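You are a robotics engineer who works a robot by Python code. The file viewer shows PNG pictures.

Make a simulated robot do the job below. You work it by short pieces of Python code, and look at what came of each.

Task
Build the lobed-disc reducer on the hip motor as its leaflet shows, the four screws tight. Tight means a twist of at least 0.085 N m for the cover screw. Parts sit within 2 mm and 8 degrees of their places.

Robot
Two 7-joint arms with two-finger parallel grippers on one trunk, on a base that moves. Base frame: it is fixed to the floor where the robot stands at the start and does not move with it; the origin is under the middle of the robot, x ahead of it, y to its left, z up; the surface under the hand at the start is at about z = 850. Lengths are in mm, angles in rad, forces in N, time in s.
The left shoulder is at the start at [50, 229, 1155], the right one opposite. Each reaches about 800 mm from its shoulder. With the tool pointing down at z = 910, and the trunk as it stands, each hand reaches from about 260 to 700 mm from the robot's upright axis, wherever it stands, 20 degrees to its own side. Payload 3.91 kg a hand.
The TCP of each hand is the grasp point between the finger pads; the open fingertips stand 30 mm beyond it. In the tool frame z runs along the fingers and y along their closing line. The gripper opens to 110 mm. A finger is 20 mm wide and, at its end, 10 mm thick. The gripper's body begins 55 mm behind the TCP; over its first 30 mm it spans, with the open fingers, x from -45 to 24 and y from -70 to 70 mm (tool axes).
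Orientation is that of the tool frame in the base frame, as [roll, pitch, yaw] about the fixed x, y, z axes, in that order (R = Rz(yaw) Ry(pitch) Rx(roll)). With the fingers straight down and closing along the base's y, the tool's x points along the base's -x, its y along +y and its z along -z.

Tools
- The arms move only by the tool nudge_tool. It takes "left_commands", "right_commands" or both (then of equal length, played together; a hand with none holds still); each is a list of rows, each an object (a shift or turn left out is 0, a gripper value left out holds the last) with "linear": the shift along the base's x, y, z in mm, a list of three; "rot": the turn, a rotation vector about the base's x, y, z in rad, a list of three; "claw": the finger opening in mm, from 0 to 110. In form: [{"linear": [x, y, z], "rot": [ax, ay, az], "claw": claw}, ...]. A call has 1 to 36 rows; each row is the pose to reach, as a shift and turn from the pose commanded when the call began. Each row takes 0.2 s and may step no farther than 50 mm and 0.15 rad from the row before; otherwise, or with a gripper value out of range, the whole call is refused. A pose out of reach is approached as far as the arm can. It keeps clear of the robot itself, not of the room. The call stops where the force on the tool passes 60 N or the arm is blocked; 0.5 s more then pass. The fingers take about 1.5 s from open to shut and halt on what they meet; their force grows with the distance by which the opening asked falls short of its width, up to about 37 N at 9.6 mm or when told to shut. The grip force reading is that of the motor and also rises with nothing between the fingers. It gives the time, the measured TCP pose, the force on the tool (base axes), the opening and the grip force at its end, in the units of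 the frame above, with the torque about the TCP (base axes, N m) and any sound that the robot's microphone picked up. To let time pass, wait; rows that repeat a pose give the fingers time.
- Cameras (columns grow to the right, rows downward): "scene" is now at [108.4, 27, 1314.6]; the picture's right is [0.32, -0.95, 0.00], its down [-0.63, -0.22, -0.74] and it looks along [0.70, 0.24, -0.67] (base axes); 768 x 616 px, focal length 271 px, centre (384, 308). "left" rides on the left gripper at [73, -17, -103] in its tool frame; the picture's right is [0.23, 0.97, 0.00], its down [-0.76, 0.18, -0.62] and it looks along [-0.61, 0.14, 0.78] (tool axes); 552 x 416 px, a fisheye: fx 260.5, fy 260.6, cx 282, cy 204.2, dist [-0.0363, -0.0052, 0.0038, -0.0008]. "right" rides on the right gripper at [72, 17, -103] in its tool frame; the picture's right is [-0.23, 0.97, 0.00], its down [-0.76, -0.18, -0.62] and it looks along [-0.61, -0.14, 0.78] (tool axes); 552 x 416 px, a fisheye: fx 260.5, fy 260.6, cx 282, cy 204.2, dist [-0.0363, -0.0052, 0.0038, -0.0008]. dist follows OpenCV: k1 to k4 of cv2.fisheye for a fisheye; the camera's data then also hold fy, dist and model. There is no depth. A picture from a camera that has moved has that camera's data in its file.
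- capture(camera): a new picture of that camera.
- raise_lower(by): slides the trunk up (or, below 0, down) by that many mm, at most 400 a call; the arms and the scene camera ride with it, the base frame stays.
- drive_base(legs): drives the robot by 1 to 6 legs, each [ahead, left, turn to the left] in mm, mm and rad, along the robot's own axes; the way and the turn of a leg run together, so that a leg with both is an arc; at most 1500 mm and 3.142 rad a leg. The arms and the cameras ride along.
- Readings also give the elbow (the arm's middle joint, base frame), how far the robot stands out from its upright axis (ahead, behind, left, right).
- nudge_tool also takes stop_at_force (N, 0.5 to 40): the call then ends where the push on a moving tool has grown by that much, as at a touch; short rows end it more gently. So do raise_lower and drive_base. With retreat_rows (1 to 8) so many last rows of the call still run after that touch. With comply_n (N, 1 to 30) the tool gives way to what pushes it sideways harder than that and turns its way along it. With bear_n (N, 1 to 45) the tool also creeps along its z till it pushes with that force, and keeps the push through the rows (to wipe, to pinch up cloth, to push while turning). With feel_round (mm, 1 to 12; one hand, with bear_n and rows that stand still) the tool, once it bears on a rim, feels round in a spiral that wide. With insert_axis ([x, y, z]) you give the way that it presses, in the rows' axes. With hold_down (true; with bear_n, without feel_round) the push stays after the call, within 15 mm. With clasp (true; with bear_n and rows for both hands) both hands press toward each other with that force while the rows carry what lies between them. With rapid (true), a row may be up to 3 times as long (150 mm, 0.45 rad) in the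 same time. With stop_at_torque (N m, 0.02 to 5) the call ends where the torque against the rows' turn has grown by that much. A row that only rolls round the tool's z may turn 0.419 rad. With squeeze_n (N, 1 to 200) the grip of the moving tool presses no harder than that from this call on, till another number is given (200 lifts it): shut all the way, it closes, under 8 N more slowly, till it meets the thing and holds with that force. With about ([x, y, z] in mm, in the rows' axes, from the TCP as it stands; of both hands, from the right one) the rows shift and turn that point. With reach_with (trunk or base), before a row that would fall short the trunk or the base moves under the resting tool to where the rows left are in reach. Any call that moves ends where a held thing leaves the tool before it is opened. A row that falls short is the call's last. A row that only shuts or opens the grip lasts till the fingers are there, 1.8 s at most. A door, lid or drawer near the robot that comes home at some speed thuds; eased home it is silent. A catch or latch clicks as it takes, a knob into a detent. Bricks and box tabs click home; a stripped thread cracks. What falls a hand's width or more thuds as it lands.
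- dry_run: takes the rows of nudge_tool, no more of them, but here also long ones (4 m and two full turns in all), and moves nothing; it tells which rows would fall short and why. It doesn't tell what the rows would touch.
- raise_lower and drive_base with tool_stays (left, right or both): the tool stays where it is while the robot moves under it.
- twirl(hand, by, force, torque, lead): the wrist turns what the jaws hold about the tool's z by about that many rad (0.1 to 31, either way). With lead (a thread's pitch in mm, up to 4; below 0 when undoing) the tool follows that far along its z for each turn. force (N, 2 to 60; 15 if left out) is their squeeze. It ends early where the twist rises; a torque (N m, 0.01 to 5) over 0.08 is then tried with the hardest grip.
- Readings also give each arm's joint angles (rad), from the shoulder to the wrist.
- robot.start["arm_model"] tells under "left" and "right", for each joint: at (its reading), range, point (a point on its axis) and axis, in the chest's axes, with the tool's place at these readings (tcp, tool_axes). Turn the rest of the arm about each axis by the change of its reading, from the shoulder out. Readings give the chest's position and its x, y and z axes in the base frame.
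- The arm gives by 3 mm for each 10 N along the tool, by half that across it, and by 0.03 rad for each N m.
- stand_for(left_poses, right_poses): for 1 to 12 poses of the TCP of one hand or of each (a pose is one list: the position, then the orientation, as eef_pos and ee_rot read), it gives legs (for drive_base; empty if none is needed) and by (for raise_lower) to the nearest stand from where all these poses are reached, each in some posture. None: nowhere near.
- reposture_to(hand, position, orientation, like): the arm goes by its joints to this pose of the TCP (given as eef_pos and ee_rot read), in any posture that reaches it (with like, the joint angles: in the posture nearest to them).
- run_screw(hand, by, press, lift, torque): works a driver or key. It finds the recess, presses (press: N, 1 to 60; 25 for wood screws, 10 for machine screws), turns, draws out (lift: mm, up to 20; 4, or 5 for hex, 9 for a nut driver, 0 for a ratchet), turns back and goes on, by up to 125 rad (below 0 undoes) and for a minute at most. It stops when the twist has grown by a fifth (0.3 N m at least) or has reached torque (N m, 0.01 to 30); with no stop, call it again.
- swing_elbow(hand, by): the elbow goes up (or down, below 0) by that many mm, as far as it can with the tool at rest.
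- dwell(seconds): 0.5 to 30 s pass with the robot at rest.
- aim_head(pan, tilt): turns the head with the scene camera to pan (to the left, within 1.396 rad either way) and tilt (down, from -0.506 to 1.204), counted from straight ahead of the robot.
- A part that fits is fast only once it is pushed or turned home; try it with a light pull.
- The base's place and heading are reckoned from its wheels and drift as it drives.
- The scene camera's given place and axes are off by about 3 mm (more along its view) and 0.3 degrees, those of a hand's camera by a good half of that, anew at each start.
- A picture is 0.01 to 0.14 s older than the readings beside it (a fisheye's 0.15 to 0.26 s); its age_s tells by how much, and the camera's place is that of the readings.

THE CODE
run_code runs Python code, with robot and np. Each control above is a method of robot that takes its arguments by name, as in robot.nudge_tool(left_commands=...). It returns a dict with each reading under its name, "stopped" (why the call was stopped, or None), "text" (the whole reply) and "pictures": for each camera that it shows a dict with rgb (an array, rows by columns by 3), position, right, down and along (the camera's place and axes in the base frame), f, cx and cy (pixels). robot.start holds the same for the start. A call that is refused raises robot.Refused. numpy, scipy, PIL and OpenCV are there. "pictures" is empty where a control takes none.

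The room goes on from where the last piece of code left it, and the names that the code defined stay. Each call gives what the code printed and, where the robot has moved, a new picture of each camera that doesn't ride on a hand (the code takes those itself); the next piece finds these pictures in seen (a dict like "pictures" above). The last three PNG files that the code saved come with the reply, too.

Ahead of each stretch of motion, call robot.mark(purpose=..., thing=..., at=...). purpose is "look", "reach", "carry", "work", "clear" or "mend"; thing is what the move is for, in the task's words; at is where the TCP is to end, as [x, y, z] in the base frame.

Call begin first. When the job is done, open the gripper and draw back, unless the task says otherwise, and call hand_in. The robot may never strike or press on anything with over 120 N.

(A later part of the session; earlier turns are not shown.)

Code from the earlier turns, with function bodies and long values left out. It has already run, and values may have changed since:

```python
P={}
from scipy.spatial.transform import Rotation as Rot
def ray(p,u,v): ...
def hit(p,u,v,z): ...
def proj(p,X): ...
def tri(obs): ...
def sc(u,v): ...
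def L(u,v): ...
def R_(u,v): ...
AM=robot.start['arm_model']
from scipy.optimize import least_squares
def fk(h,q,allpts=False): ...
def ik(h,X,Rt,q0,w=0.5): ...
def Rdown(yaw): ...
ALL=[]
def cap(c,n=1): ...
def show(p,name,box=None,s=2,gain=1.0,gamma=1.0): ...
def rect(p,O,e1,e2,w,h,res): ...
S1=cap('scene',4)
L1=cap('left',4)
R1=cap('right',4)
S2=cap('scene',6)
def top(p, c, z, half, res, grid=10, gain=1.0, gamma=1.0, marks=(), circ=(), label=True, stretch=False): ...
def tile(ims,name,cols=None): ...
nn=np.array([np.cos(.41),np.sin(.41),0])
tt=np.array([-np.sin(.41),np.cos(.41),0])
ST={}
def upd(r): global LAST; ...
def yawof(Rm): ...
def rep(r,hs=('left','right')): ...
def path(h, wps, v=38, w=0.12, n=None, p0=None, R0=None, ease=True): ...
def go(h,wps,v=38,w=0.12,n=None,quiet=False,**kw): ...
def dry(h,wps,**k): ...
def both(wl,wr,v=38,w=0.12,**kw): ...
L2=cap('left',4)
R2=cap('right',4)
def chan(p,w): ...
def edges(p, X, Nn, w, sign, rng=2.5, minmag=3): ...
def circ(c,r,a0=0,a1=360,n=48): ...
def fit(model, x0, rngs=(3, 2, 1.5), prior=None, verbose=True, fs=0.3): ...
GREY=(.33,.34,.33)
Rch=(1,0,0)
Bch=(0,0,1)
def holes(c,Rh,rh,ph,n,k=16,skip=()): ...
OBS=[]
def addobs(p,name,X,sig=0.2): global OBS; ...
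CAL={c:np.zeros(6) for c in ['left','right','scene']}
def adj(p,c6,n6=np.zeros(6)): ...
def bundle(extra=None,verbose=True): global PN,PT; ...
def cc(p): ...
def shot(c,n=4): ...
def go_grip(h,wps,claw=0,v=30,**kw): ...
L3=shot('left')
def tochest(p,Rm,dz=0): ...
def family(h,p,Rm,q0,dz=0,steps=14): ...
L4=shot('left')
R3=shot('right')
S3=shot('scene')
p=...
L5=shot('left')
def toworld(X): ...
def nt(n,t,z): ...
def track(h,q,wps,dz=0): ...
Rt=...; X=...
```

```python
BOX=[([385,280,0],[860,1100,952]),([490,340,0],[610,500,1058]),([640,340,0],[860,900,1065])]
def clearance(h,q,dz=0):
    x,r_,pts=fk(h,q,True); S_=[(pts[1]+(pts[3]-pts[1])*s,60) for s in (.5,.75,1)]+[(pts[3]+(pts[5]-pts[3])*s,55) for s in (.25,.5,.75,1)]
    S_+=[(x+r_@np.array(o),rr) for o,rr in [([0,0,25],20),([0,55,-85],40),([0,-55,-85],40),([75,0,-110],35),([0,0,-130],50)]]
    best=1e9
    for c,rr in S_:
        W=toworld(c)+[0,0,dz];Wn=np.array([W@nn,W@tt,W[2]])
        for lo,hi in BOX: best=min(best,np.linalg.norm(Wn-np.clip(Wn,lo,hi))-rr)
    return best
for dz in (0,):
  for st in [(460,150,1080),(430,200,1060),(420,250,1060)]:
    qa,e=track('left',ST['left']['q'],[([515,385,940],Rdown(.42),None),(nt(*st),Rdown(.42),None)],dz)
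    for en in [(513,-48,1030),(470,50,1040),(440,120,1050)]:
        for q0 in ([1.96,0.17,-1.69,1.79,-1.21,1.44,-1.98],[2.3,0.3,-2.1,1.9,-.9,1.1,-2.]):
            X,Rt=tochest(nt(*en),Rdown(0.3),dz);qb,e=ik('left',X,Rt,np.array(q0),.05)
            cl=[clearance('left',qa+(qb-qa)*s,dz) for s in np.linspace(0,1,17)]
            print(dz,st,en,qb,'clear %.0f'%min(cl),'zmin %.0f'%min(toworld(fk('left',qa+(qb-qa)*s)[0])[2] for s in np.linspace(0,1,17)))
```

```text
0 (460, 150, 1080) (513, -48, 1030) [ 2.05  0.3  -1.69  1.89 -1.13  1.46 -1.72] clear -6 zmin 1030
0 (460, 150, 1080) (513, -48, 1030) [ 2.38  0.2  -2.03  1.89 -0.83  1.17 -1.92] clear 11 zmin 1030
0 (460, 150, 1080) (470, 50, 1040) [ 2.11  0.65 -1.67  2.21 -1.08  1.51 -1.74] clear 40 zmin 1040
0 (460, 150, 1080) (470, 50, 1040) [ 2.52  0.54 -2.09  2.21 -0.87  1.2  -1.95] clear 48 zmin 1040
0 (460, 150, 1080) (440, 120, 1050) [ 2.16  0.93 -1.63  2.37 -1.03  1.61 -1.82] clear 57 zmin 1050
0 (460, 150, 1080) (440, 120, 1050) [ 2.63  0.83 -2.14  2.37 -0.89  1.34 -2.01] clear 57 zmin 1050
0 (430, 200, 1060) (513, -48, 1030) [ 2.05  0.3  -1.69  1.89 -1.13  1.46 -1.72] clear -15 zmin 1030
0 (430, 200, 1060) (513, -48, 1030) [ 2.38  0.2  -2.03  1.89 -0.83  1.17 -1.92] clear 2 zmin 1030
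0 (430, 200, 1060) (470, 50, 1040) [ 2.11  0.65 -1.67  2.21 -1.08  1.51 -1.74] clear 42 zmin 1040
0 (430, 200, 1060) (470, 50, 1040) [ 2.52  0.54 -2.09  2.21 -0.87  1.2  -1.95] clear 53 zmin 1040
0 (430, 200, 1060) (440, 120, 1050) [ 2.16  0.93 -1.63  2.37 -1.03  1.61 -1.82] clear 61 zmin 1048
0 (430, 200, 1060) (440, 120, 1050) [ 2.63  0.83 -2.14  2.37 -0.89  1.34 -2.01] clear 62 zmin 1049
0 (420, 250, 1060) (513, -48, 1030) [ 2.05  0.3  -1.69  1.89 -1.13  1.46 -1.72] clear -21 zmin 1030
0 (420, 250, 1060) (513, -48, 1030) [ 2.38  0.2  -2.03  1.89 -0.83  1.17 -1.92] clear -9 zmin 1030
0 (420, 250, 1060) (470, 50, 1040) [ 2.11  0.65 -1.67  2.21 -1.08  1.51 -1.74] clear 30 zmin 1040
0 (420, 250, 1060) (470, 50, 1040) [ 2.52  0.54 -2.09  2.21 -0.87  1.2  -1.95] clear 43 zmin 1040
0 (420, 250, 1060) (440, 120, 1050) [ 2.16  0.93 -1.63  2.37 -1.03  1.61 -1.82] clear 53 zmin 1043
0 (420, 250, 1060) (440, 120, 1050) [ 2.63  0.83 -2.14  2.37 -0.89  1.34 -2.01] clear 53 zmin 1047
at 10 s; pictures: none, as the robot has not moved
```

```python
def eul(Rm): return Rot.from_matrix(Rm).as_euler('xyz').tolist()
robot.mark(purpose='carry',thing='red cam',at=[512,127,970])
go('left',[([513,382,945],Rdown(.42),None),(nt(465,155,1080),Rdown(.42),None)])
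en=nt(465,75,1045)
X,Rt=tochest(en,Rdown(0.3));qb,e=ik('left',X,Rt,np.array([2.2,0.75,-1.75,2.25,-1.0,1.45,-1.8]),.05);qa=ST['left']['q']
c_=min(clearance('left',qa+(qb-qa)*s) for s in np.linspace(0,1,17));print(qb,c_)
assert c_>35 and abs(ST['left']['w']-17.8)<1
r=robot.reposture_to(hand='left',position=en.tolist(),orientation=eul(Rdown(.3)),like=qb.tolist());rep(r)
L6=shot('left');show(L6,'l.png')
```

```text
t 12.5 stopped: None
  > left joints allow a turn about the tool's z of: [1.047, -5.411]
left p [ 363.5  328.6 1079.3] yaw 23.9 z [0.002, 0.0, -1.0] w 18.0 g 37.8 F [ 0.6 -0.4  0.4] T [0.01 0.03 0.  ] q [-0.41  2.23  0.92  2.25 -0.87  1.48 -2.07]
chest [ 174.4   16.9 1103.9]
[ 2.23  0.73 -1.75  2.25 -1.03  1.49 -1.81] 40.7646502397495
Traceback (most recent call last):
  File "code24", line 9, in <module>
    r=robot.reposture_to(hand='left',position=en.tolist(),orientation=eul(Rdown(.3)),like=qb.tolist());rep(r)
Refused: it found no way there; nothing moved
at 12 s; pictures: scene
```

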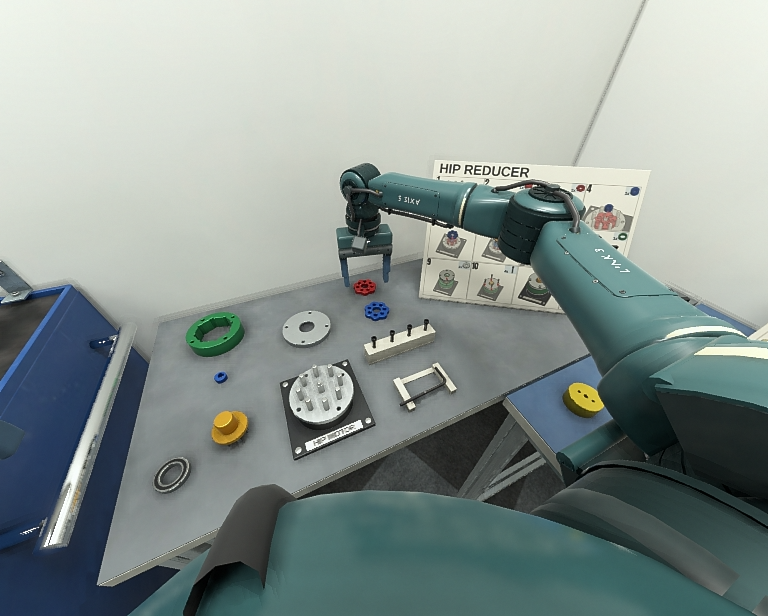

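```python
r=robot.dry_run(left_commands=path('left',[([512,127,980],Rdown(.1),None)]));print(r)
for en in [nt(465,75,1045),nt(465,155,1080),nt(440,120,1080),nt(480,100,1080),nt(500,0,1080),nt(513,-48,1100)]:
    for q0 in ([2.2,0.75,-1.75,2.25,-1.0,1.45,-1.8],[1.7,0.75,-1.3,2.25,-1.2,1.8,-1.8]):
        X,Rt=tochest(en,Rdown(0.42));qb,e=ik('left',X,Rt,np.array(q0),.05);qa=ST['left']['q']
        ss=np.linspace(0,1,17);W=np.array([toworld(fk('left',qa+(qb-qa)*s)[0]) for s in ss]);tl=max(np.degrees(np.arccos(min(1,-fk('left',qa+(qb-qa)*s)[1][2,2]))) for s in ss)
        print(en.round(),qb,'cl %.0f'%min(clearance('left',qa+(qb-qa)*s) for s in ss),'tilt %.0f'%tl,'dev %.0f'%np.linalg.norm(W-(W[0]+ss[:,None]*(W[-1]-W[0])),axis=1).max())
```

```text
{'stopped': None, 'text': 'left hand would fall short: row 6, 7, 8, 9, 10 (row 6: joint 1, 2 at its end (1 is at the shoulder); short by 30.0 mm and 0.035 rad; another posture of the arm reaches the last pose; with reach_with the robot looks for a place from which the rows are in reach)', 'left hand would fall short': 'row 6, 7, 8, 9, 10 (row 6: joint 1, 2 at its end (1 is at the shoulder); short by 30.0 mm and 0.035 rad; another posture of the arm reaches the last pose; with reach_with the robot looks for a place from which the rows are in reach)', 'pictures': {}}
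[ 397.  254. 1045.] [ 2.24  0.73 -1.77  2.25 -1.02  1.48 -1.7 ] cl 44 tilt 36 dev 108
[ 397.  254. 1045.] [ 1.79  0.72 -1.29  2.25 -1.17  1.79 -1.54] cl 25 tilt 28 dev 121
[ 365.  328. 1080.] [ 2.31  1.01 -1.74  2.24 -0.98  1.69 -1.91] cl 49 tilt 28 dev 99
[ 365.  328. 1080.] [ 1.82  0.98 -1.2   2.24 -1.07  1.92 -1.76] cl 52 tilt 22 dev 106
[ 356.  285. 1080.] [ 2.33  0.91 -1.71  2.3  -0.91  1.62 -1.77] cl 62 tilt 32 dev 97
[ 356.  285. 1080.] [ 1.87  0.88 -1.2   2.3  -1.01  1.86 -1.59] cl 63 tilt 26 dev 104
[ 400.  283. 1080.] [ 2.28  0.8  -1.74  2.16 -0.97  1.59 -1.81] cl 42 tilt 35 dev 109
[ 400.  283. 1080.] [ 1.84  0.78 -1.24  2.16 -1.11  1.87 -1.65] cl 40 tilt 28 dev 121
[ 459.  199. 1080.] [ 2.24  0.45 -1.72  1.96 -0.96  1.5  -1.71] cl 30 tilt 46 dev 136
[ 459.  199. 1080.] [ 1.86  0.43 -1.31  1.96 -1.17  1.81 -1.53] cl -9 tilt 38 dev 157
[ 490.  160. 1100.] [ 2.25  0.29 -1.7   1.77 -0.92  1.52 -1.71] cl 13 tilt 51 dev 160
[ 490.  160. 1100.] [ 1.9   0.27 -1.32  1.77 -1.18  1.82 -1.54] cl -23 tilt 43 dev 182
at 12 s; pictures: scene
```

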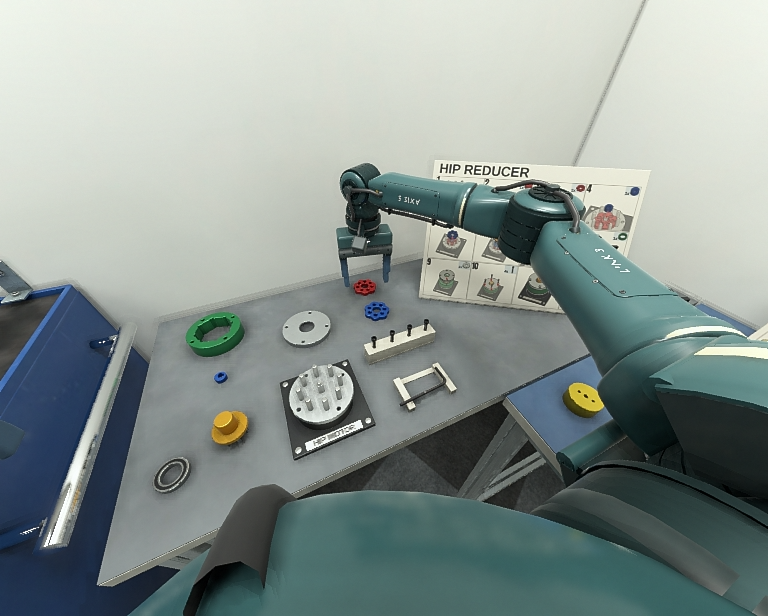

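```python
done=False
for en,q0 in [(nt(440,120,1080),[1.87,0.88,-1.2,2.3,-1.01,1.86,-1.59]),(nt(480,100,1080),[2.28,0.8,-1.74,2.16,-0.97,1.59,-1.81]),(nt(480,100,1080),[1.84,0.78,-1.24,2.16,-1.11,1.87,-1.65]),(nt(465,155,1080),[1.82,0.98,-1.2,2.24,-1.07,1.92,-1.76]),(nt(465,155,1080),[2.31,1.01,-1.74,2.24,-0.98,1.69,-1.91])]:
    try:
        r=robot.reposture_to(hand='left',position=en.tolist(),orientation=eul(Rdown(.42)),like=q0);rep(r);done=True;break
    except robot.Refused as ex: print(en,q0,ex)
if done: L6=shot('left');show(L6,'l.png')
```

```text
[ 355.7   285.44 1080.  ] [1.87, 0.88, -1.2, 2.3, -1.01, 1.86, -1.59] it found no way there; nothing moved
[ 400.36  283.04 1080.  ] [2.28, 0.8, -1.74, 2.16, -0.97, 1.59, -1.81] it found no way there; nothing moved
[ 400.36  283.04 1080.  ] [1.84, 0.78, -1.24, 2.16, -1.11, 1.87, -1.65] it found no way there; nothing moved
[ 364.68  327.51 1080.  ] [1.82, 0.98, -1.2, 2.24, -1.07, 1.92, -1.76] it found no way there; nothing moved
[ 364.68  327.51 1080.  ] [2.31, 1.01, -1.74, 2.24, -0.98, 1.69, -1.91] it found no way there; nothing moved
at 12 s; pictures: scene
```

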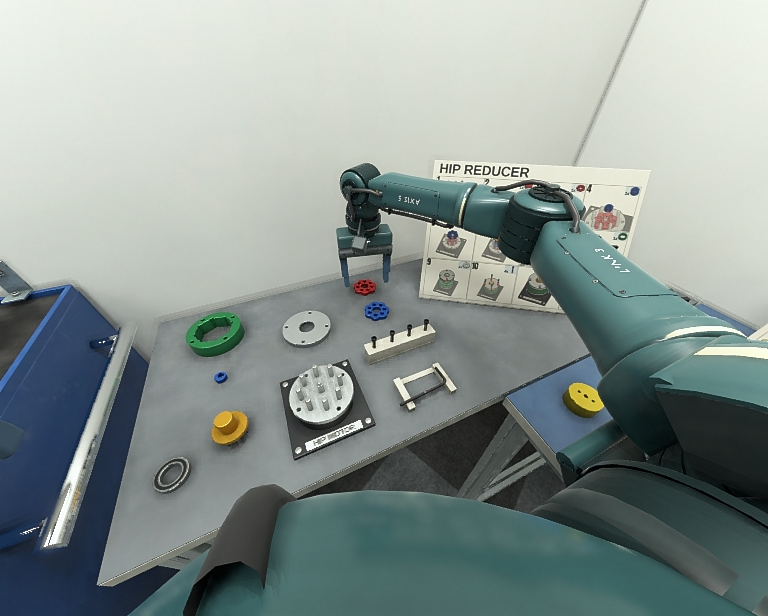

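```python
def ikfix(h,fix,Xg,Rt,q0,wp=0.3):
    rg=np.array(AM[h]['range'])
    def f(q):
        x,r_=fk(h,q); return np.r_[wp*(x-Xg),500*Rot.from_matrix(r_@Rt.T).as_rotvec(),[2000*(q[i]-v) for i,v in fix.items()]]
    s=least_squares(f,np.clip(q0,rg[:,0]+.06,rg[:,1]-.06),bounds=(rg[:,0]+.05,rg[:,1]-.05));return s.x
def seg(qa,qb):
    ss=np.linspace(0,1,17);F=[fk('left',qa+(qb-qa)*s) for s in ss];W=np.array([toworld(f[0]) for f in F])
    return 'cl %.0f tilt %.0f dev %.0f zmin %.0f'%(min(clearance('left',qa+(qb-qa)*s) for s in ss),max(np.degrees(np.arccos(min(1,-f[1][2,2]))) for f in F),np.linalg.norm(W-(W[0]+ss[:,None]*(W[-1]-W[0])),axis=1).max(),W[:,2].min())
qa=ST['left']['q'].copy();Xg,Rt=tochest(nt(420,200,1100),Rdown(.42))
SEQ=[qa]
for q1,q2 in [(0.3,1.85),(1.0,1.57),(1.7,1.25),(2.1,0.85)]:
    q0=SEQ[-1].copy();q0[2]-=q1-q0[0];q0[0]=q1;q0[1]=q2
    q=ikfix('left',{0:q1,1:q2},Xg,Rt,q0);W=toworld(fk('left',q)[0]);print(q,(W@nn).round(),(W@tt).round(),W[2].round(),seg(SEQ[-1],q),'| from start',seg(qa,q));SEQ.append(q)
```

```text
[ 0.3   1.85  0.4   2.43 -0.84  1.78 -2.19] 385.0 244.0 1085.0 cl 94 tilt 2 dev 18 zmin 1079 | from start cl 94 tilt 2 dev 18 zmin 1079
[ 1.    1.57 -0.34  2.46 -1.03  1.96 -2.14] 392.0 265.0 1051.0 cl 55 tilt 2 dev 9 zmin 1051 | from start cl 55 tilt 3 dev 55 zmin 1051
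[ 1.7   1.25 -1.02  2.43 -1.    1.96 -1.84] 415.0 206.0 1063.0 cl 55 tilt 3 dev 4 zmin 1050 | from start cl 75 tilt 13 dev 84 zmin 1059
[ 2.1   0.85 -1.28  2.21 -0.85  1.87 -1.61] 429.0 117.0 1130.0 cl 94 tilt 2 dev 6 zmin 1063 | from start cl 79 tilt 30 dev 103 zmin 1079
at 12 s; pictures: none, as the robot has not moved
```

```python
def rep_q(h,q):
    x,r_=fk(h,q);W=toworld(x);Rw=ST['cax'].T@r_
    r=robot.reposture_to(hand=h,position=W.tolist(),orientation=eul(Rdown(yawof(Rw))),like=[float(v) for v in q]);rep(r);return r
for k in (3,2,1):
    try: rep_q('left',SEQ[k]);print('ok',k);break
    except robot.Refused as ex: print(k,ex)
```

```text
3 it found no way there; nothing moved
2 it found no way there; nothing moved
t 14.3 stopped: None
left p [ 255.5  375.6 1086.3] yaw 24.2 z [-0.002, 0.003, -1.0] w 18.0 g 37.1 F [ 0.  -0.2 -0.5] T [ 0.   -0.03  0.  ] q [ 0.28  1.85  0.41  2.43 -0.85  1.78 -2.18]
right p [798.7  71.2 915.4] yaw 11.1 z [-0.0, -0.003, -1.0] w 79.9 g 0.1 F [ 0.1 -0.7 -0.4] T [0.01 0.01 0.01] q [ 1.58  0.48 -1.6   1.08 -1.55  1.56 -2.32]
chest [ 174.8   15.6 1106.1]
ok 1
at 14 s; pictures: scene
```

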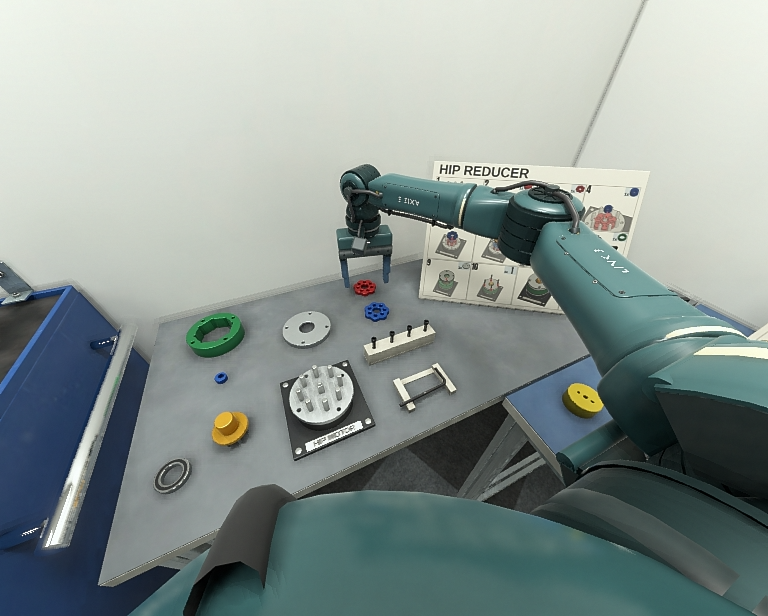

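```python
qa=ST['left']['q'].copy()
X,Rt=tochest(nt(450,90,1060),Rdown(.42));qe,e=ik('left',X,Rt,np.array([2.2,0.8,-1.7,2.3,-1.0,1.5,-1.8]),.05)
for k,q in [('e',qe),(4,SEQ[4]),(3,SEQ[3]),(2,SEQ[2])]:
    s=seg(qa,q);print(k,s)
    if float(s.split()[1])<40: continue
    try: rep_q('left',q);print('ok',k);break
    except robot.Refused as ex: print(k,ex)
```

```text
e cl 78 tilt 26 dev 21 zmin 1060
e it found no way there; nothing moved
4 cl 84 tilt 22 dev 29 zmin 1085
4 it found no way there; nothing moved
3 cl 79 tilt 10 dev 21 zmin 1062
3 it found no way there; nothing moved
2 cl 58 tilt 1 dev 9 zmin 1053
t 16.5 stopped: None
left p [ 255.7  397.3 1053.4] yaw 24.4 z [-0.004, -0.004, -1.0] w 18.0 g 36.7 F [0.1 0.  0.3] T [0.01 0.03 0.01] q [ 0.8   1.48 -0.12  2.47 -1.04  2.03 -2.07]
right p [798.6  71.4 915.6] yaw 11.1 z [-0.0, -0.003, -1.0] w 79.9 g 0.1 F [ 0.4  0.5 -0.5] T [-0.01  0.01  0.02] q [ 1.58  0.48 -1.6   1.08 -1.55  1.55 -2.32]
chest [ 173.7   15.6 1107.5]
ok 2
at 16 s; pictures: scene
```

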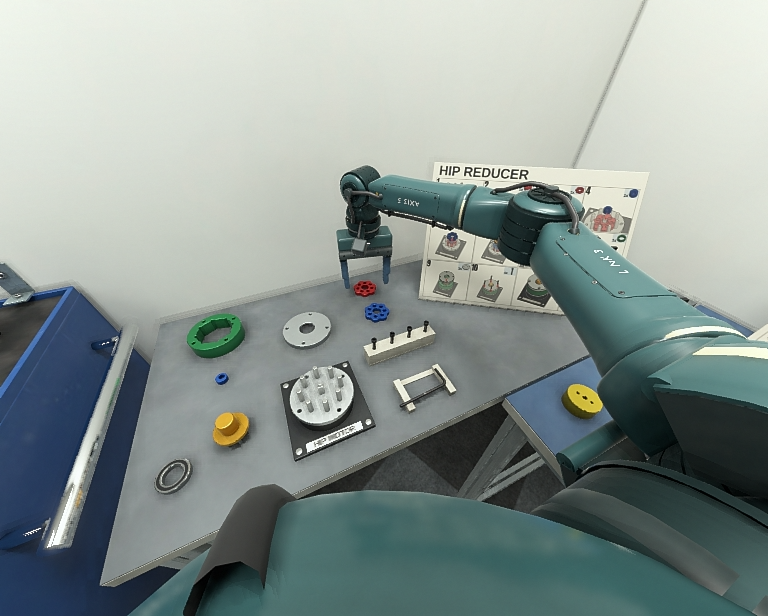

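```python
print(LAST['left_elbow'])
dry('left',[(nt(440,120,1065),Rdown(.35),None),([505,135,1020],Rdown(.1),None),([512,127,955],Rdown(0),None)])
dry('left',[(nt(440,120,1065),Rdown(.35),None)])
```

```text
[32.9, 543.4, 1098.9]
every row is in reach
every row is in reach
at 16 s; pictures: scene
```

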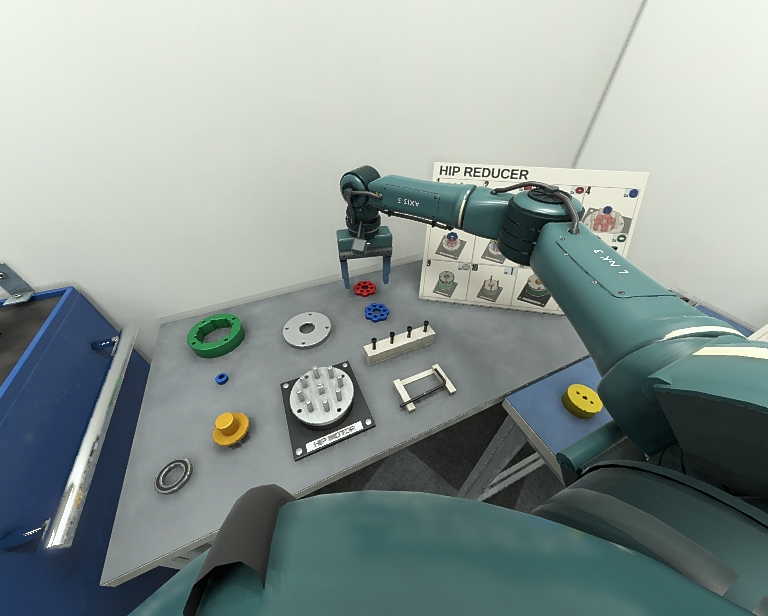

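```python
robot.mark(purpose='carry',thing='red cam',at=[512,127,970])
go('left',[(nt(440,120,1068),Rdown(.35),None),([508,135,1050],Rdown(.05),None)])
print(LAST['left_elbow'],clearance('left',ST['left']['q']))
L6=shot('left');show(L6,'l.png')
```

```text
t 19.8 stopped: None
  > left joints allow a turn about the tool's z of: [1.047, -5.934]
left p [ 507.3  134.6 1050.5] yaw 2.7 z [0.005, 0.001, -1.0] w 18.0 g 37.1 F [0.1 1.1 0.1] T [-0.01 -0.02  0.  ] q [ 1.81  0.19 -1.39  1.78 -1.3   1.74 -1.88]
chest [ 173.1   16.7 1109.3]
[384.7, 400.0, 1186.0] 116.49012262828731
at 20 s; pictures: scene, l.png
```

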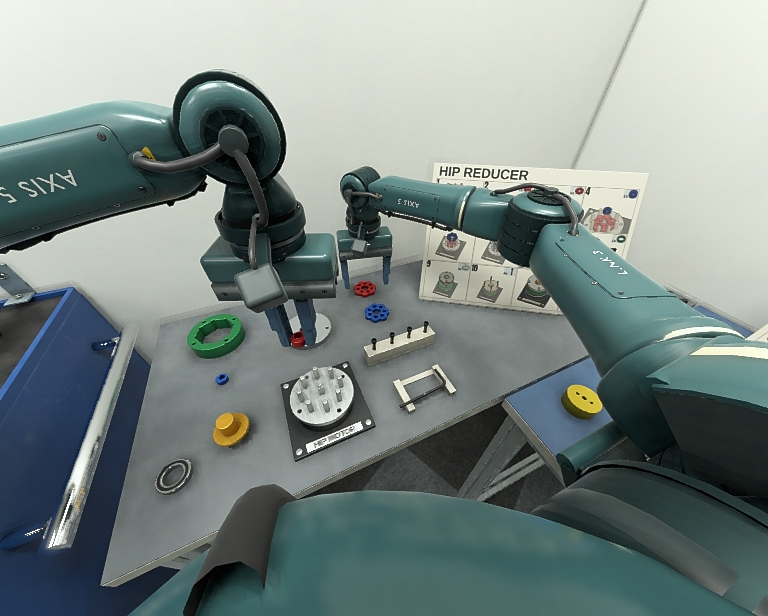

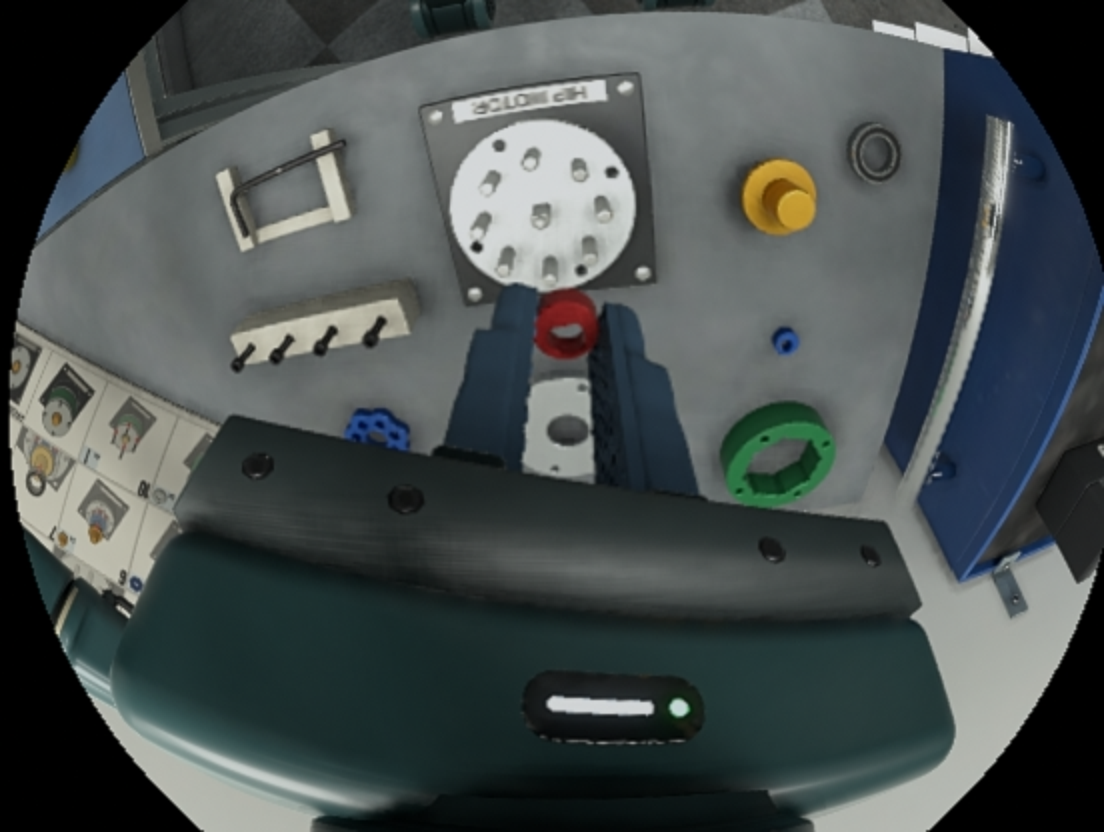

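```python
go('left',[([514,127,972],Rdown(np.radians(-3)),None)],v=30)
L7=shot('left',8);show(L7,'l.png',(190,50,370,200),6)
tile([top(cc(p),(512.5,126.5),905,12,25,grid=5) for p in (L6,L7)],'a.png')
```

```text
t 21.4 stopped: None
  > left joints allow a turn about the tool's z of: [1.047, -5.061]
left p [512.5 127.7 971.3] yaw -3.0 z [0.004, 0.002, -1.0] w 18.0 g 36.6 F [ 0.6 -0.2  0.2] T [-0.01 -0.02 -0.01] q [ 1.67  0.17 -1.51  1.81 -1.46  1.63 -1.97]
chest [ 173.1   16.7 1109.3]
at 21 s; pictures: scene, l.png, a.png
```

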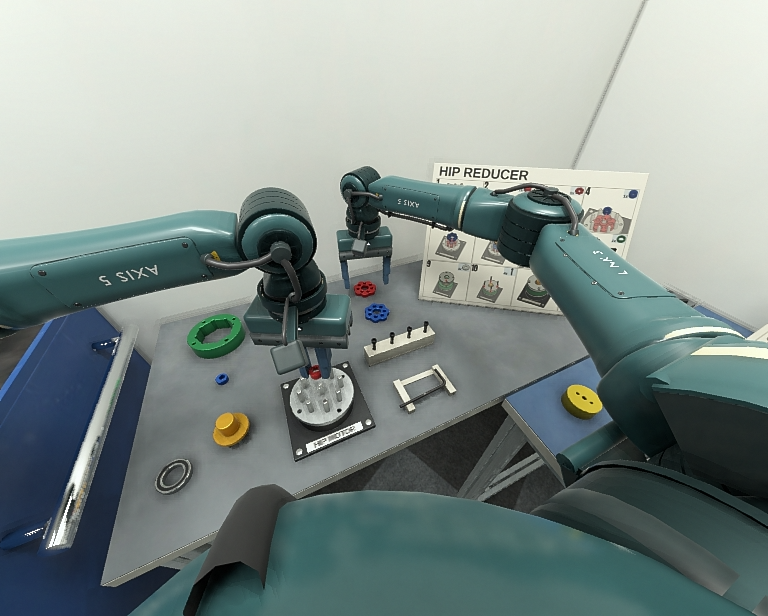

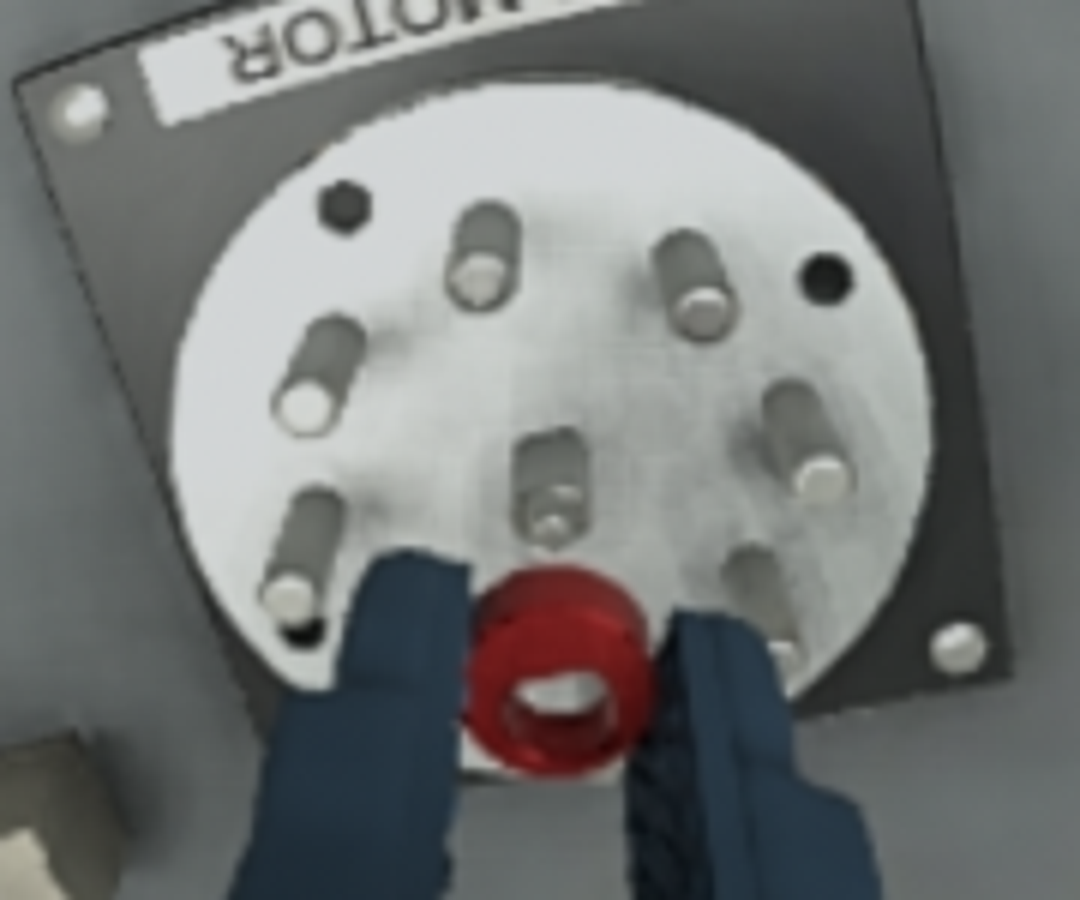

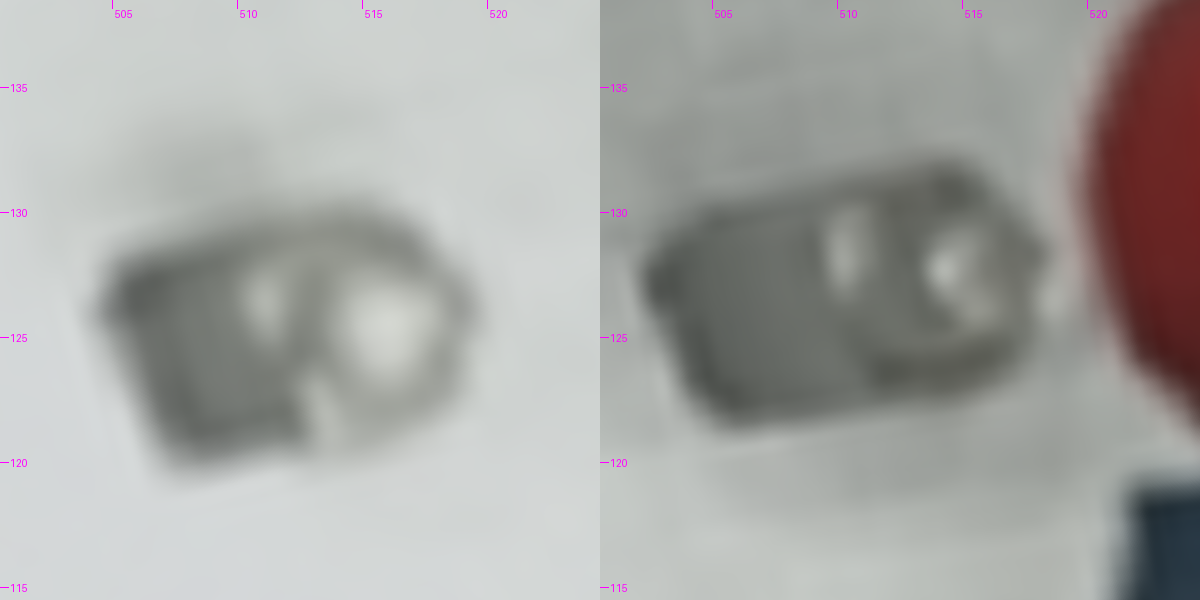

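```python
ZF=885.1
def fitmotor(q,c,z=ZF,skip=(),arcs=((100,260),),free_z=False,verbose=True,ph=46.4):
    def m(x):
        cz=[x[0],x[1],z]
        return [(q,*holes(cz,x[2],x[3],x[4],4,skip=skip),GREY,1)]+[(q,*circ(cz,x[5],*a),GREY,-1) for a in arcs]
    return fit(m,[*c,41.7,2.8,ph,49],rngs=(4,2.5,1.5,1.5),verbose=verbose)
x6=fitmotor(cc(L6),(512.5,126.5),arcs=((-80,-20),(30,100)))
x7=fitmotor(cc(L7),(512.5,127),skip=(0,3),arcs=((-90,-50),(60,100)))
tile([top(cc(p),x[:2],ZF,55,6.5,circ=[(x[0],x[1],x[5])]+[(x[0]+x[2]*np.cos(np.radians(x[4]+90*i)),x[1]+x[2]*np.sin(np.radians(x[4]+90*i)),x[3]) for i in range(4)],marks=[x[:2]]) for p,x in ((L6,x6),(L7,x7))],'a.png')
def toolview(p):
    # picture with the camera given in a frame where the tool is upright at the origin with yaw 0 (x ahead, y left, z up)
    q=cc(p);M=Rdown(0)@p['tR'].T
    q.update(position=M@(q['position']-p['tp']),right=M@q['right'],down=M@q['down'],along=M@q['along']);return q
print(toolview(L7)['position'],toolview(L5)['position'])
tile([top(toolview(p),(0,0),-25.5,13,24,grid=5,gain=1.5) for p in (L5,L7)],'b.png')
```

```text
fit [514.61, 125.25, 42.1, 3.24, 46.03, 49.58] n 160 med 0.1
fit [513.98, 127.19, 42.58, 3.44, 46.24, 49.97] n 128 med 0.1
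[-71.16 -16.86 104.42] [-73.75 -15.4  102.5 ]
at 21 s; pictures: a.png, b.png
```

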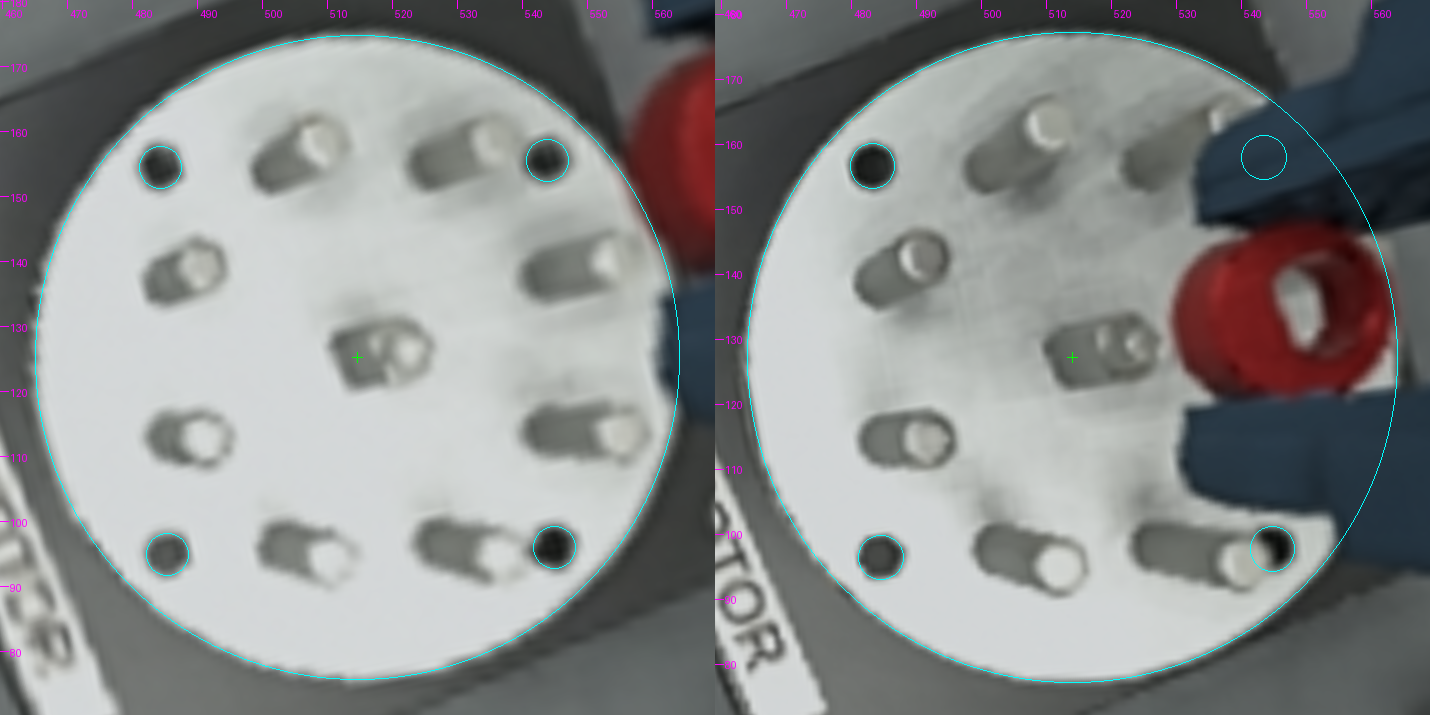

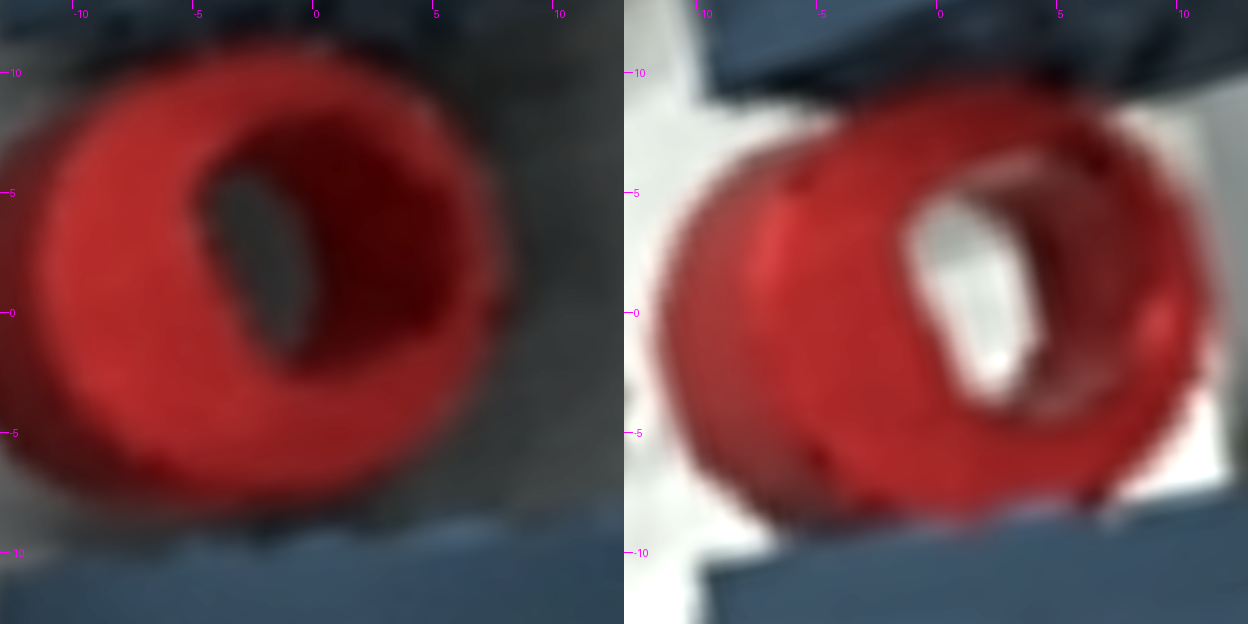

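```python
print('last move',ST['left']['p'],eul(ST['left']['R']))
for i in range(3):
    r=robot.capture(camera='left');p=r['pictures']['left']
    Rm=Rot.from_euler('xyz',r['left_ee_rot']).as_matrix()
    print(r.get('time_s'),r['left_eef_pos'],r['left_ee_rot'],p['position'],Rm.T@(p['position']-r['left_eef_pos']),Rm.T@p['along'],r['left_joint angles'],r['chest position'],r['robot x, y, heading'])
for p in (L3,L4,L5,L6,L7): print(p['tR'].T@(p['position']-p['tp']),(p['tR'].T@p['along']).round(4).tolist(),(p['tR'].T@p['right']).round(4).tolist())
p=P['left'];Rm=Rot.from_euler('xyz',robot.start['left_ee_rot']).as_matrix();print(Rm.T@(p['position']-robot.start['left_eef_pos']))
```

```text
last move [512.5 127.7 971.3] [3.1389999999999993, 0.0040000000000000036, 3.09]
Traceback (most recent call last):
  File "code34", line 5, in <module>
    Rm=Rot.from_euler('xyz',r['left_ee_rot']).as_matrix()
                            ~^^^^^^^^^^^^^^^
KeyError: 'left_ee_rot'
at 21 s; pictures: none, as the robot has not moved
```

```python
print(r['text'],[k for k in r])
for i in range(3):
    p=robot.capture(camera='left')['pictures']['left'];print(p['position'],p['along'].round(4).tolist())
for p in (L3,L4,L5,L6,L7): print(p['tR'].T@(p['position']-p['tp']),(p['tR'].T@p['along']).round(4).tolist(),(p['tR'].T@p['right']).round(4).tolist())
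p=P['left'];Rm=Rot.from_euler('xyz',robot.start['left_ee_rot']).as_matrix();print(Rm.T@(p['position']-robot.start['left_eef_pos']),(Rm.T@p['along']).round(4).tolist(),(Rm.T@p['right']).round(4).tolist())
x,r_=fk('left',ST['left']['q']);print(toworld(x),eul(ST['cax'].T@r_))
```

```text
taken ['stopped', 'text', 'taken', 'pictures']
[ 441.   113.9 1074.1] [0.6169, 0.1121, -0.779]
[ 441.   113.9 1074.1] [0.6169, 0.1121, -0.779]
[ 441.   113.9 1074.1] [0.6169, 0.1121, -0.779]
[  72.38  -16.21 -102.14] [-0.607, 0.144, 0.7815] [0.2288, 0.9734, -0.0017]
[  72.38  -16.21 -102.14] [-0.6072, 0.1437, 0.7814] [0.2289, 0.9734, -0.0011]
[  72.87  -15.74 -101.21] [-0.6072, 0.1405, 0.7822] [0.227, 0.9739, 0.0014]
[  73.67  -16.63 -102.58] [-0.6076, 0.1433, 0.7811] [0.2273, 0.9738, -0.0018]
[  70.28  -17.2  -103.13] [-0.6072, 0.1417, 0.7818] [0.2263, 0.974, -0.0009]
[  72.11  -16.   -102.81] [-0.6062, 0.1408, 0.7828] [0.2269, 0.9739, 0.0005]
[512.54 127.82 970.15] [3.1382282406283486, 0.004066380959421911, 3.090788123763373]
at 21 s; pictures: none, as the robot has not moved
```

```python
FEAT={**{'fl%d'%i:(3.0,GREY,1) for i in range(4)},**{'cov%d'%i:(2.9,GREY,1) for i in range(4)},**{'gr%d'%i:(2.9,(0,1,0),1) for i in range(4)},**{'bolt%d'%i:(4.3,GREY,-1) for i in range(4)},'bc':(9,Bch,-1),'rc':(9,Rch,-1)}
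for i,X in enumerate([(439.5,153.5,853),(483,55,853),(547,200,853),(590,101,853)]): PT.setdefault('bolt%d'%i,np.array(X,float))
def obs_auto(p,names,sig=.25,verbose=True):
    q=cc(p);out=[]
    for n in names:
        X=PT[n];uv=proj(q,X)
        if not(8<uv[0]<p['rgb'].shape[1]-8 and 8<uv[1]<p['rgb'].shape[0]-8): continue
        r0,w,sg=FEAT[n]
        try: x=fit(lambda x:[(q,*circ([x[0],x[1],X[2]],x[2],n=24),w,sg)],[X[0],X[1],r0],rngs=(4,3,2,1.5),verbose=False)
        except Exception: continue
        Xc,N=circ([x[0],x[1],X[2]],x[2],n=24);e=edges(q,Xc,N,w,sg,1.5);res=((proj(q,Xc)-e[0])*e[1]).sum(1)
        good=e[2].sum()>=21 and np.sqrt(np.mean(res[e[2]]**2))<.45 and abs(x[2]-r0)<1.3 and np.hypot(*(x[:2]-X[:2]))<5
        if good: addobs(q,n,[x[0],x[1],X[2]],sig); OBS[-1]=(p,)+OBS[-1][1:]; out.append('%s(%.1f,%.1f,r%.1f)'%(n,*(x[:2]-X[:2]),x[2]))
    if verbose: print(p['cam'],p['id'],' '.join(out))
fl=['fl%d'%i for i in range(4)];cv_=['cov%d'%i for i in range(4)];gr=['gr%d'%i for i in range(4)];bo=['bolt%d'%i for i in range(4)]
S4=shot('scene')
for p in (S1,S2,L1,R1,L2): obs_auto(p,bo,.35)
for p in (L3,L4,L5,L6,L7,R2,R3,S3,S4): obs_auto(p,fl+cv_+gr+bo+(['bc'] if p['cam']=='left' else []),.3)
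for p in (L3,L4): obs_auto(p,['rc'],.3)
for nm,w,ph in [('rd',Rch,3.9),('bd',Bch,18.8)]:
    for p in ([R3,S3] if nm=='rd' else [S3]):
        q=cc(p);X=PT[nm];x=fit(lambda x:[(q,*holes([x[0],x[1],X[2]],x[2],x[3],x[4],7),w,1),(q,*circ([x[0],x[1],X[2]],x[5]),w,1)],[*X[:2],17.5,4.2,ph,9.3],rngs=(4,2,1.5,1.5))
        addobs(q,nm,[x[0],x[1],X[2]],.2);OBS[-1]=(p,)+OBS[-1][1:]
import inspect
SIGN=np.array([.7,.7,.7,1.2,1.2,1.2])
def bundle(extra=None,verbose=True,groups=('cov','fl','gr','bolt')):
    global PT,PN
    names=sorted({o[1] for o in OBS}); names=[n for n in names if sum(o[1]==n for o in OBS)>1]
    obs=[o for o in OBS if o[1] in names]
    ids=sorted({o[0]['id'] for o in obs}); cams=list(CAL)
    X0=np.array([PT[n] if n in PT else tri([(o[0],*o[2]) for o in obs if o[1]==n])[0] for n in names])
    by={k:[o for o in obs if o[0]['id']==k] for k in ids}
    def un(x):
        return {c:x[6*i:6*i+6] for i,c in enumerate(cams)},{k:x[18+6*i:24+6*i] for i,k in enumerate(ids)},dict(zip(names,x[18+6*len(ids):].reshape(-1,3)))
    lite={k:{a:b for a,b in ALL[k].items() if a in('position','right','down','along','f','fy','cx','cy','dist','model','cam')} for k in ids}
    def res(x):
        C,Nz,X=un(x);o=[]
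        for k in ids:
            q=adj(lite[k],C[lite[k]['cam']],Nz[k])
            o.append(((proj(q,np.array([X[b[1]] for b in by[k]]))-np.array([b[2] for b in by[k]]))/np.array([b[3] for b in by[k]])[:,None]).ravel())
        for c in cams: o.append(C[c]/(np.array([2,2,3,4,4,4.]) if c=='scene' else np.array([1.2,1.2,1.6,2.2,2.2,2.2])))
        for k in ids: o.append(Nz[k]/SIGN)
        for g in groups:
            zs=[X[n][2] for n in names if n[:-1]==g]
            if zs: o.append((np.array(zs)-np.mean(zs))/.05)
        if extra: o.append(np.atleast_1d(extra(X)))
        return np.concatenate(o)
    s=least_squares(res,np.r_[np.concatenate([CAL[c] for c in cams]),np.zeros(6*len(ids)),X0.ravel()],loss='soft_l1',f_scale=2,max_nfev=25)
    C,PN,X=un(s.x); CAL.update(C);PT.update(X)
    cov=np.sqrt(np.diag(np.linalg.pinv(s.jac.T@s.jac))); sC,_,sX=un(cov)
    if verbose:
        print('cost',2*s.cost,len(s.fun)-len(s.x))
        for c in cams: print(c,C[c],sC[c])
        for n in names: print(n,PT[n],sX[n])
        for k in ids: print(k,ALL[k]['cam'],PN[k])
EX=lambda X:[(X['rc'][2]-X['bc'][2])/.3,(X['rd'][2]-X['bd'][2])/.3,(X['rd'][2]-X['rc'][2])/1.]
bundle(EX)
for g in (fl,cv_,gr):
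    A_=np.array([PT[n] for n in g]);print(A_.mean(0),np.linalg.norm(A_-A_.mean(0),axis=1))
```

```text
scene 0 bolt0(-1.7,-1.6,r4.4) bolt1(-1.7,-1.7,r4.4) bolt2(-1.9,-0.6,r4.5) bolt3(-1.6,0.0,r4.6)
scene 3 bolt0(-2.3,-1.3,r4.5) bolt1(-2.4,-1.3,r4.5) bolt2(-2.4,-0.3,r4.6) bolt3(-1.4,0.2,r4.7)
left 1 bolt0(-3.6,-1.0,r3.1) bolt1(-3.0,-0.7,r3.9) bolt2(-2.2,-0.8,r4.4) bolt3(-1.9,-0.0,r3.9)
right 2 bolt2(-2.6,0.1,r4.2) bolt3(-2.8,0.9,r3.8)
left 4 bolt2(-1.3,-1.5,r4.5)
left 6 cov0(-1.7,0.5,r3.2) cov1(-1.7,0.3,r3.0) cov2(-2.0,0.6,r3.0) bolt2(-3.6,-1.2,r4.3) bc(-3.0,0.7,r8.9)
left 7 cov0(0.3,-0.1,r3.3) cov1(0.3,-0.2,r3.2) cov2(-0.5,-0.4,r3.1) bolt2(-2.6,-2.2,r4.4)
left 10 cov0(0.0,-2.1,r3.1) cov1(-0.1,-1.6,r3.4) cov2(-1.2,-1.9,r3.2) bc(-3.0,-0.2,r8.9)
left 11 fl0(2.3,-1.1,r3.3) fl1(2.1,-0.6,r3.2) fl2(1.6,-1.3,r3.3) fl3(2.2,-1.8,r3.2) cov0(4.2,-2.3,r2.7) gr0(4.6,-0.6,r3.3) gr1(4.2,-0.0,r3.1) gr2(4.5,-0.2,r3.2) gr3(4.6,-0.3,r2.9) bolt2(0.5,-1.3,r4.5) bolt3(0.9,-2.0,r4.5)
left 12 fl1(0.8,1.4,r3.5) fl2(0.6,0.3,r3.4) bolt0(-2.3,-0.1,r4.3) bolt2(-0.5,1.4,r4.7)
right 5 cov0(-0.5,-0.2,r3.5) cov1(-0.7,-0.1,r3.3)
right 8 cov0(-0.7,0.8,r3.4)
scene 9 fl0(-0.0,-0.2,r3.2) fl1(-0.1,0.0,r3.2) fl2(-0.4,0.1,r3.1) fl3(0.4,-1.1,r2.4) cov0(0.2,0.3,r2.7) cov1(0.5,0.5,r3.0) cov2(-0.5,0.1,r2.9) cov3(0.1,0.2,r2.9) gr0(-0.3,-0.3,r3.1) gr1(0.1,-0.3,r3.1) gr2(0.2,-0.0,r3.2) gr3(-0.1,0.3,r2.9) bolt0(-2.1,-1.5,r4.5) bolt1(-2.5,-1.3,r4.5) bolt2(-1.9,-0.4,r4.7) bolt3(-1.7,0.1,r4.5)
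scene 13 fl1(-0.1,0.2,r3.3) fl2(-0.4,0.1,r3.1) fl3(0.7,-1.1,r2.3) gr0(-0.7,-0.2,r3.0) gr1(0.1,-0.5,r3.1) gr2(0.0,-0.1,r3.2) gr3(-0.5,0.6,r2.8) bolt0(-2.4,-1.3,r4.5) bolt1(-2.5,-1.3,r4.5) bolt2(-2.0,-0.2,r4.7) bolt3(-1.6,0.2,r4.6)
left 6 rc(-2.3,0.9,r9.3)
left 7 rc(-1.8,1.0,r9.4)
fit [820.76, 76.57, 17.5, 4.34, 3.83, 9.72] n 160 med 0.19
fit [821.3, 76.11, 17.71, 3.79, 2.6, 9.21] n 160 med 0.1
fit [733.7, 44.88, 17.37, 3.88, 19.33, 9.32] n 158 med 0.1
cost 84.63835162094368 236
left [-0.14 -0.18 -1.56  2.11  0.05 -1.5 ] [0.78 0.83 1.15 1.59 1.41 1.42]
right [-0.74 -0.62  1.24  1.06 -0.35 -1.89] [0.89 0.94 1.2  1.87 1.73 1.75]
scene [-2.13 -1.32 -0.57 -1.6   3.55 -2.34] [0.94 1.19 1.1  1.77 1.61 1.55]
bc [559.21 317.75 855.61] [1.04 0.86 1.38]
bd [733.81  44.58 855.85] [1.15 0.9  1.36]
bolt0 [436.2  151.45 854.97] [0.83 0.75 1.27]
bolt1 [479.65  53.33 854.97] [0.89 0.78 1.27]
bolt2 [543.63 198.82 854.98] [0.91 0.78 1.26]
bolt3 [586.81 100.68 854.98] [0.99 0.8  1.27]
brg [406.72 315.6  855.14] [0.9  0.91 1.57]
cov0 [719.96 191.19 857.84] [1.11 0.88 1.26]
cov1 [676.82 231.13 857.85] [1.08 0.87 1.26]
cov2 [636.93 188.04 857.84] [1.01 0.83 1.26]
cov3 [680.14 148.15 857.84] [1.08 0.86 1.26]
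fl0 [540.48 156.25 886.05] [0.94 0.78 1.31]
fl1 [481.66 154.9  886.05] [0.87 0.75 1.31]
fl2 [483.04  95.75 886.05] [0.87 0.74 1.31]
fl3 [542.14  97.03 886.05] [0.95 0.78 1.31]
gr0 [681.6  400.4  873.31] [1.34 1.15 1.47]
gr1 [623.3  391.06 873.31] [1.21 1.1  1.47]
gr2 [632.84 333.07 873.31] [1.23 1.06 1.47]
gr3 [690.97 342.44 873.31] [1.37 1.11 1.47]
rc [513.76 384.77 855.7 ] [0.97 0.97 1.38]
rd [820.84  75.89 855.9 ] [1.35 0.94 1.38]
0 scene [-0.36  0.11 -0.12 -0.2   0.22  0.24]
1 left [-0.15 -0.03  0.51 -0.39 -0.54  0.18]
2 right [-0.24 -0.61 -0.23 -0.69  0.43  0.49]
3 scene [ 0.11 -0.08  0.06 -0.15 -0.06 -0.02]
4 left [-1.56  0.34  0.84 -0.06  0.11 -0.72]
5 right [ 0.09  0.7  -0.21  0.3  -0.13  0.08]
6 left [ 0.84 -0.5   0.62 -0.28 -0.53 -0.19]
7 left [ 0.53 -0.48 -0.03  0.12 -0.15 -1.07]
8 right [ 0.24 -0.39  0.14 -0.14 -0.11 -0.22]
9 scene [ 0.03  0.06  0.21 -0.23  0.06 -0.22]
10 left [ 1.63  0.22 -0.19  0.5   0.13  0.22]
11 left [-1.08  1.31 -0.65  0.45  1.27  3.09]
12 left [-0.23 -0.27 -0.98 -0.37  0.24 -0.1 ]
13 scene [ 0.11 -0.06 -0.01  0.03 -0.16 -0.08]
[511.83 125.98 886.05] [41.67 41.79 41.74 41.91]
[678.46 189.63 857.84] [41.53 41.54 41.56 41.51]
[657.18 366.74 873.31] [41.58 41.7  41.55 41.62]
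at 21 s; pictures: none, as the robot has not moved
```

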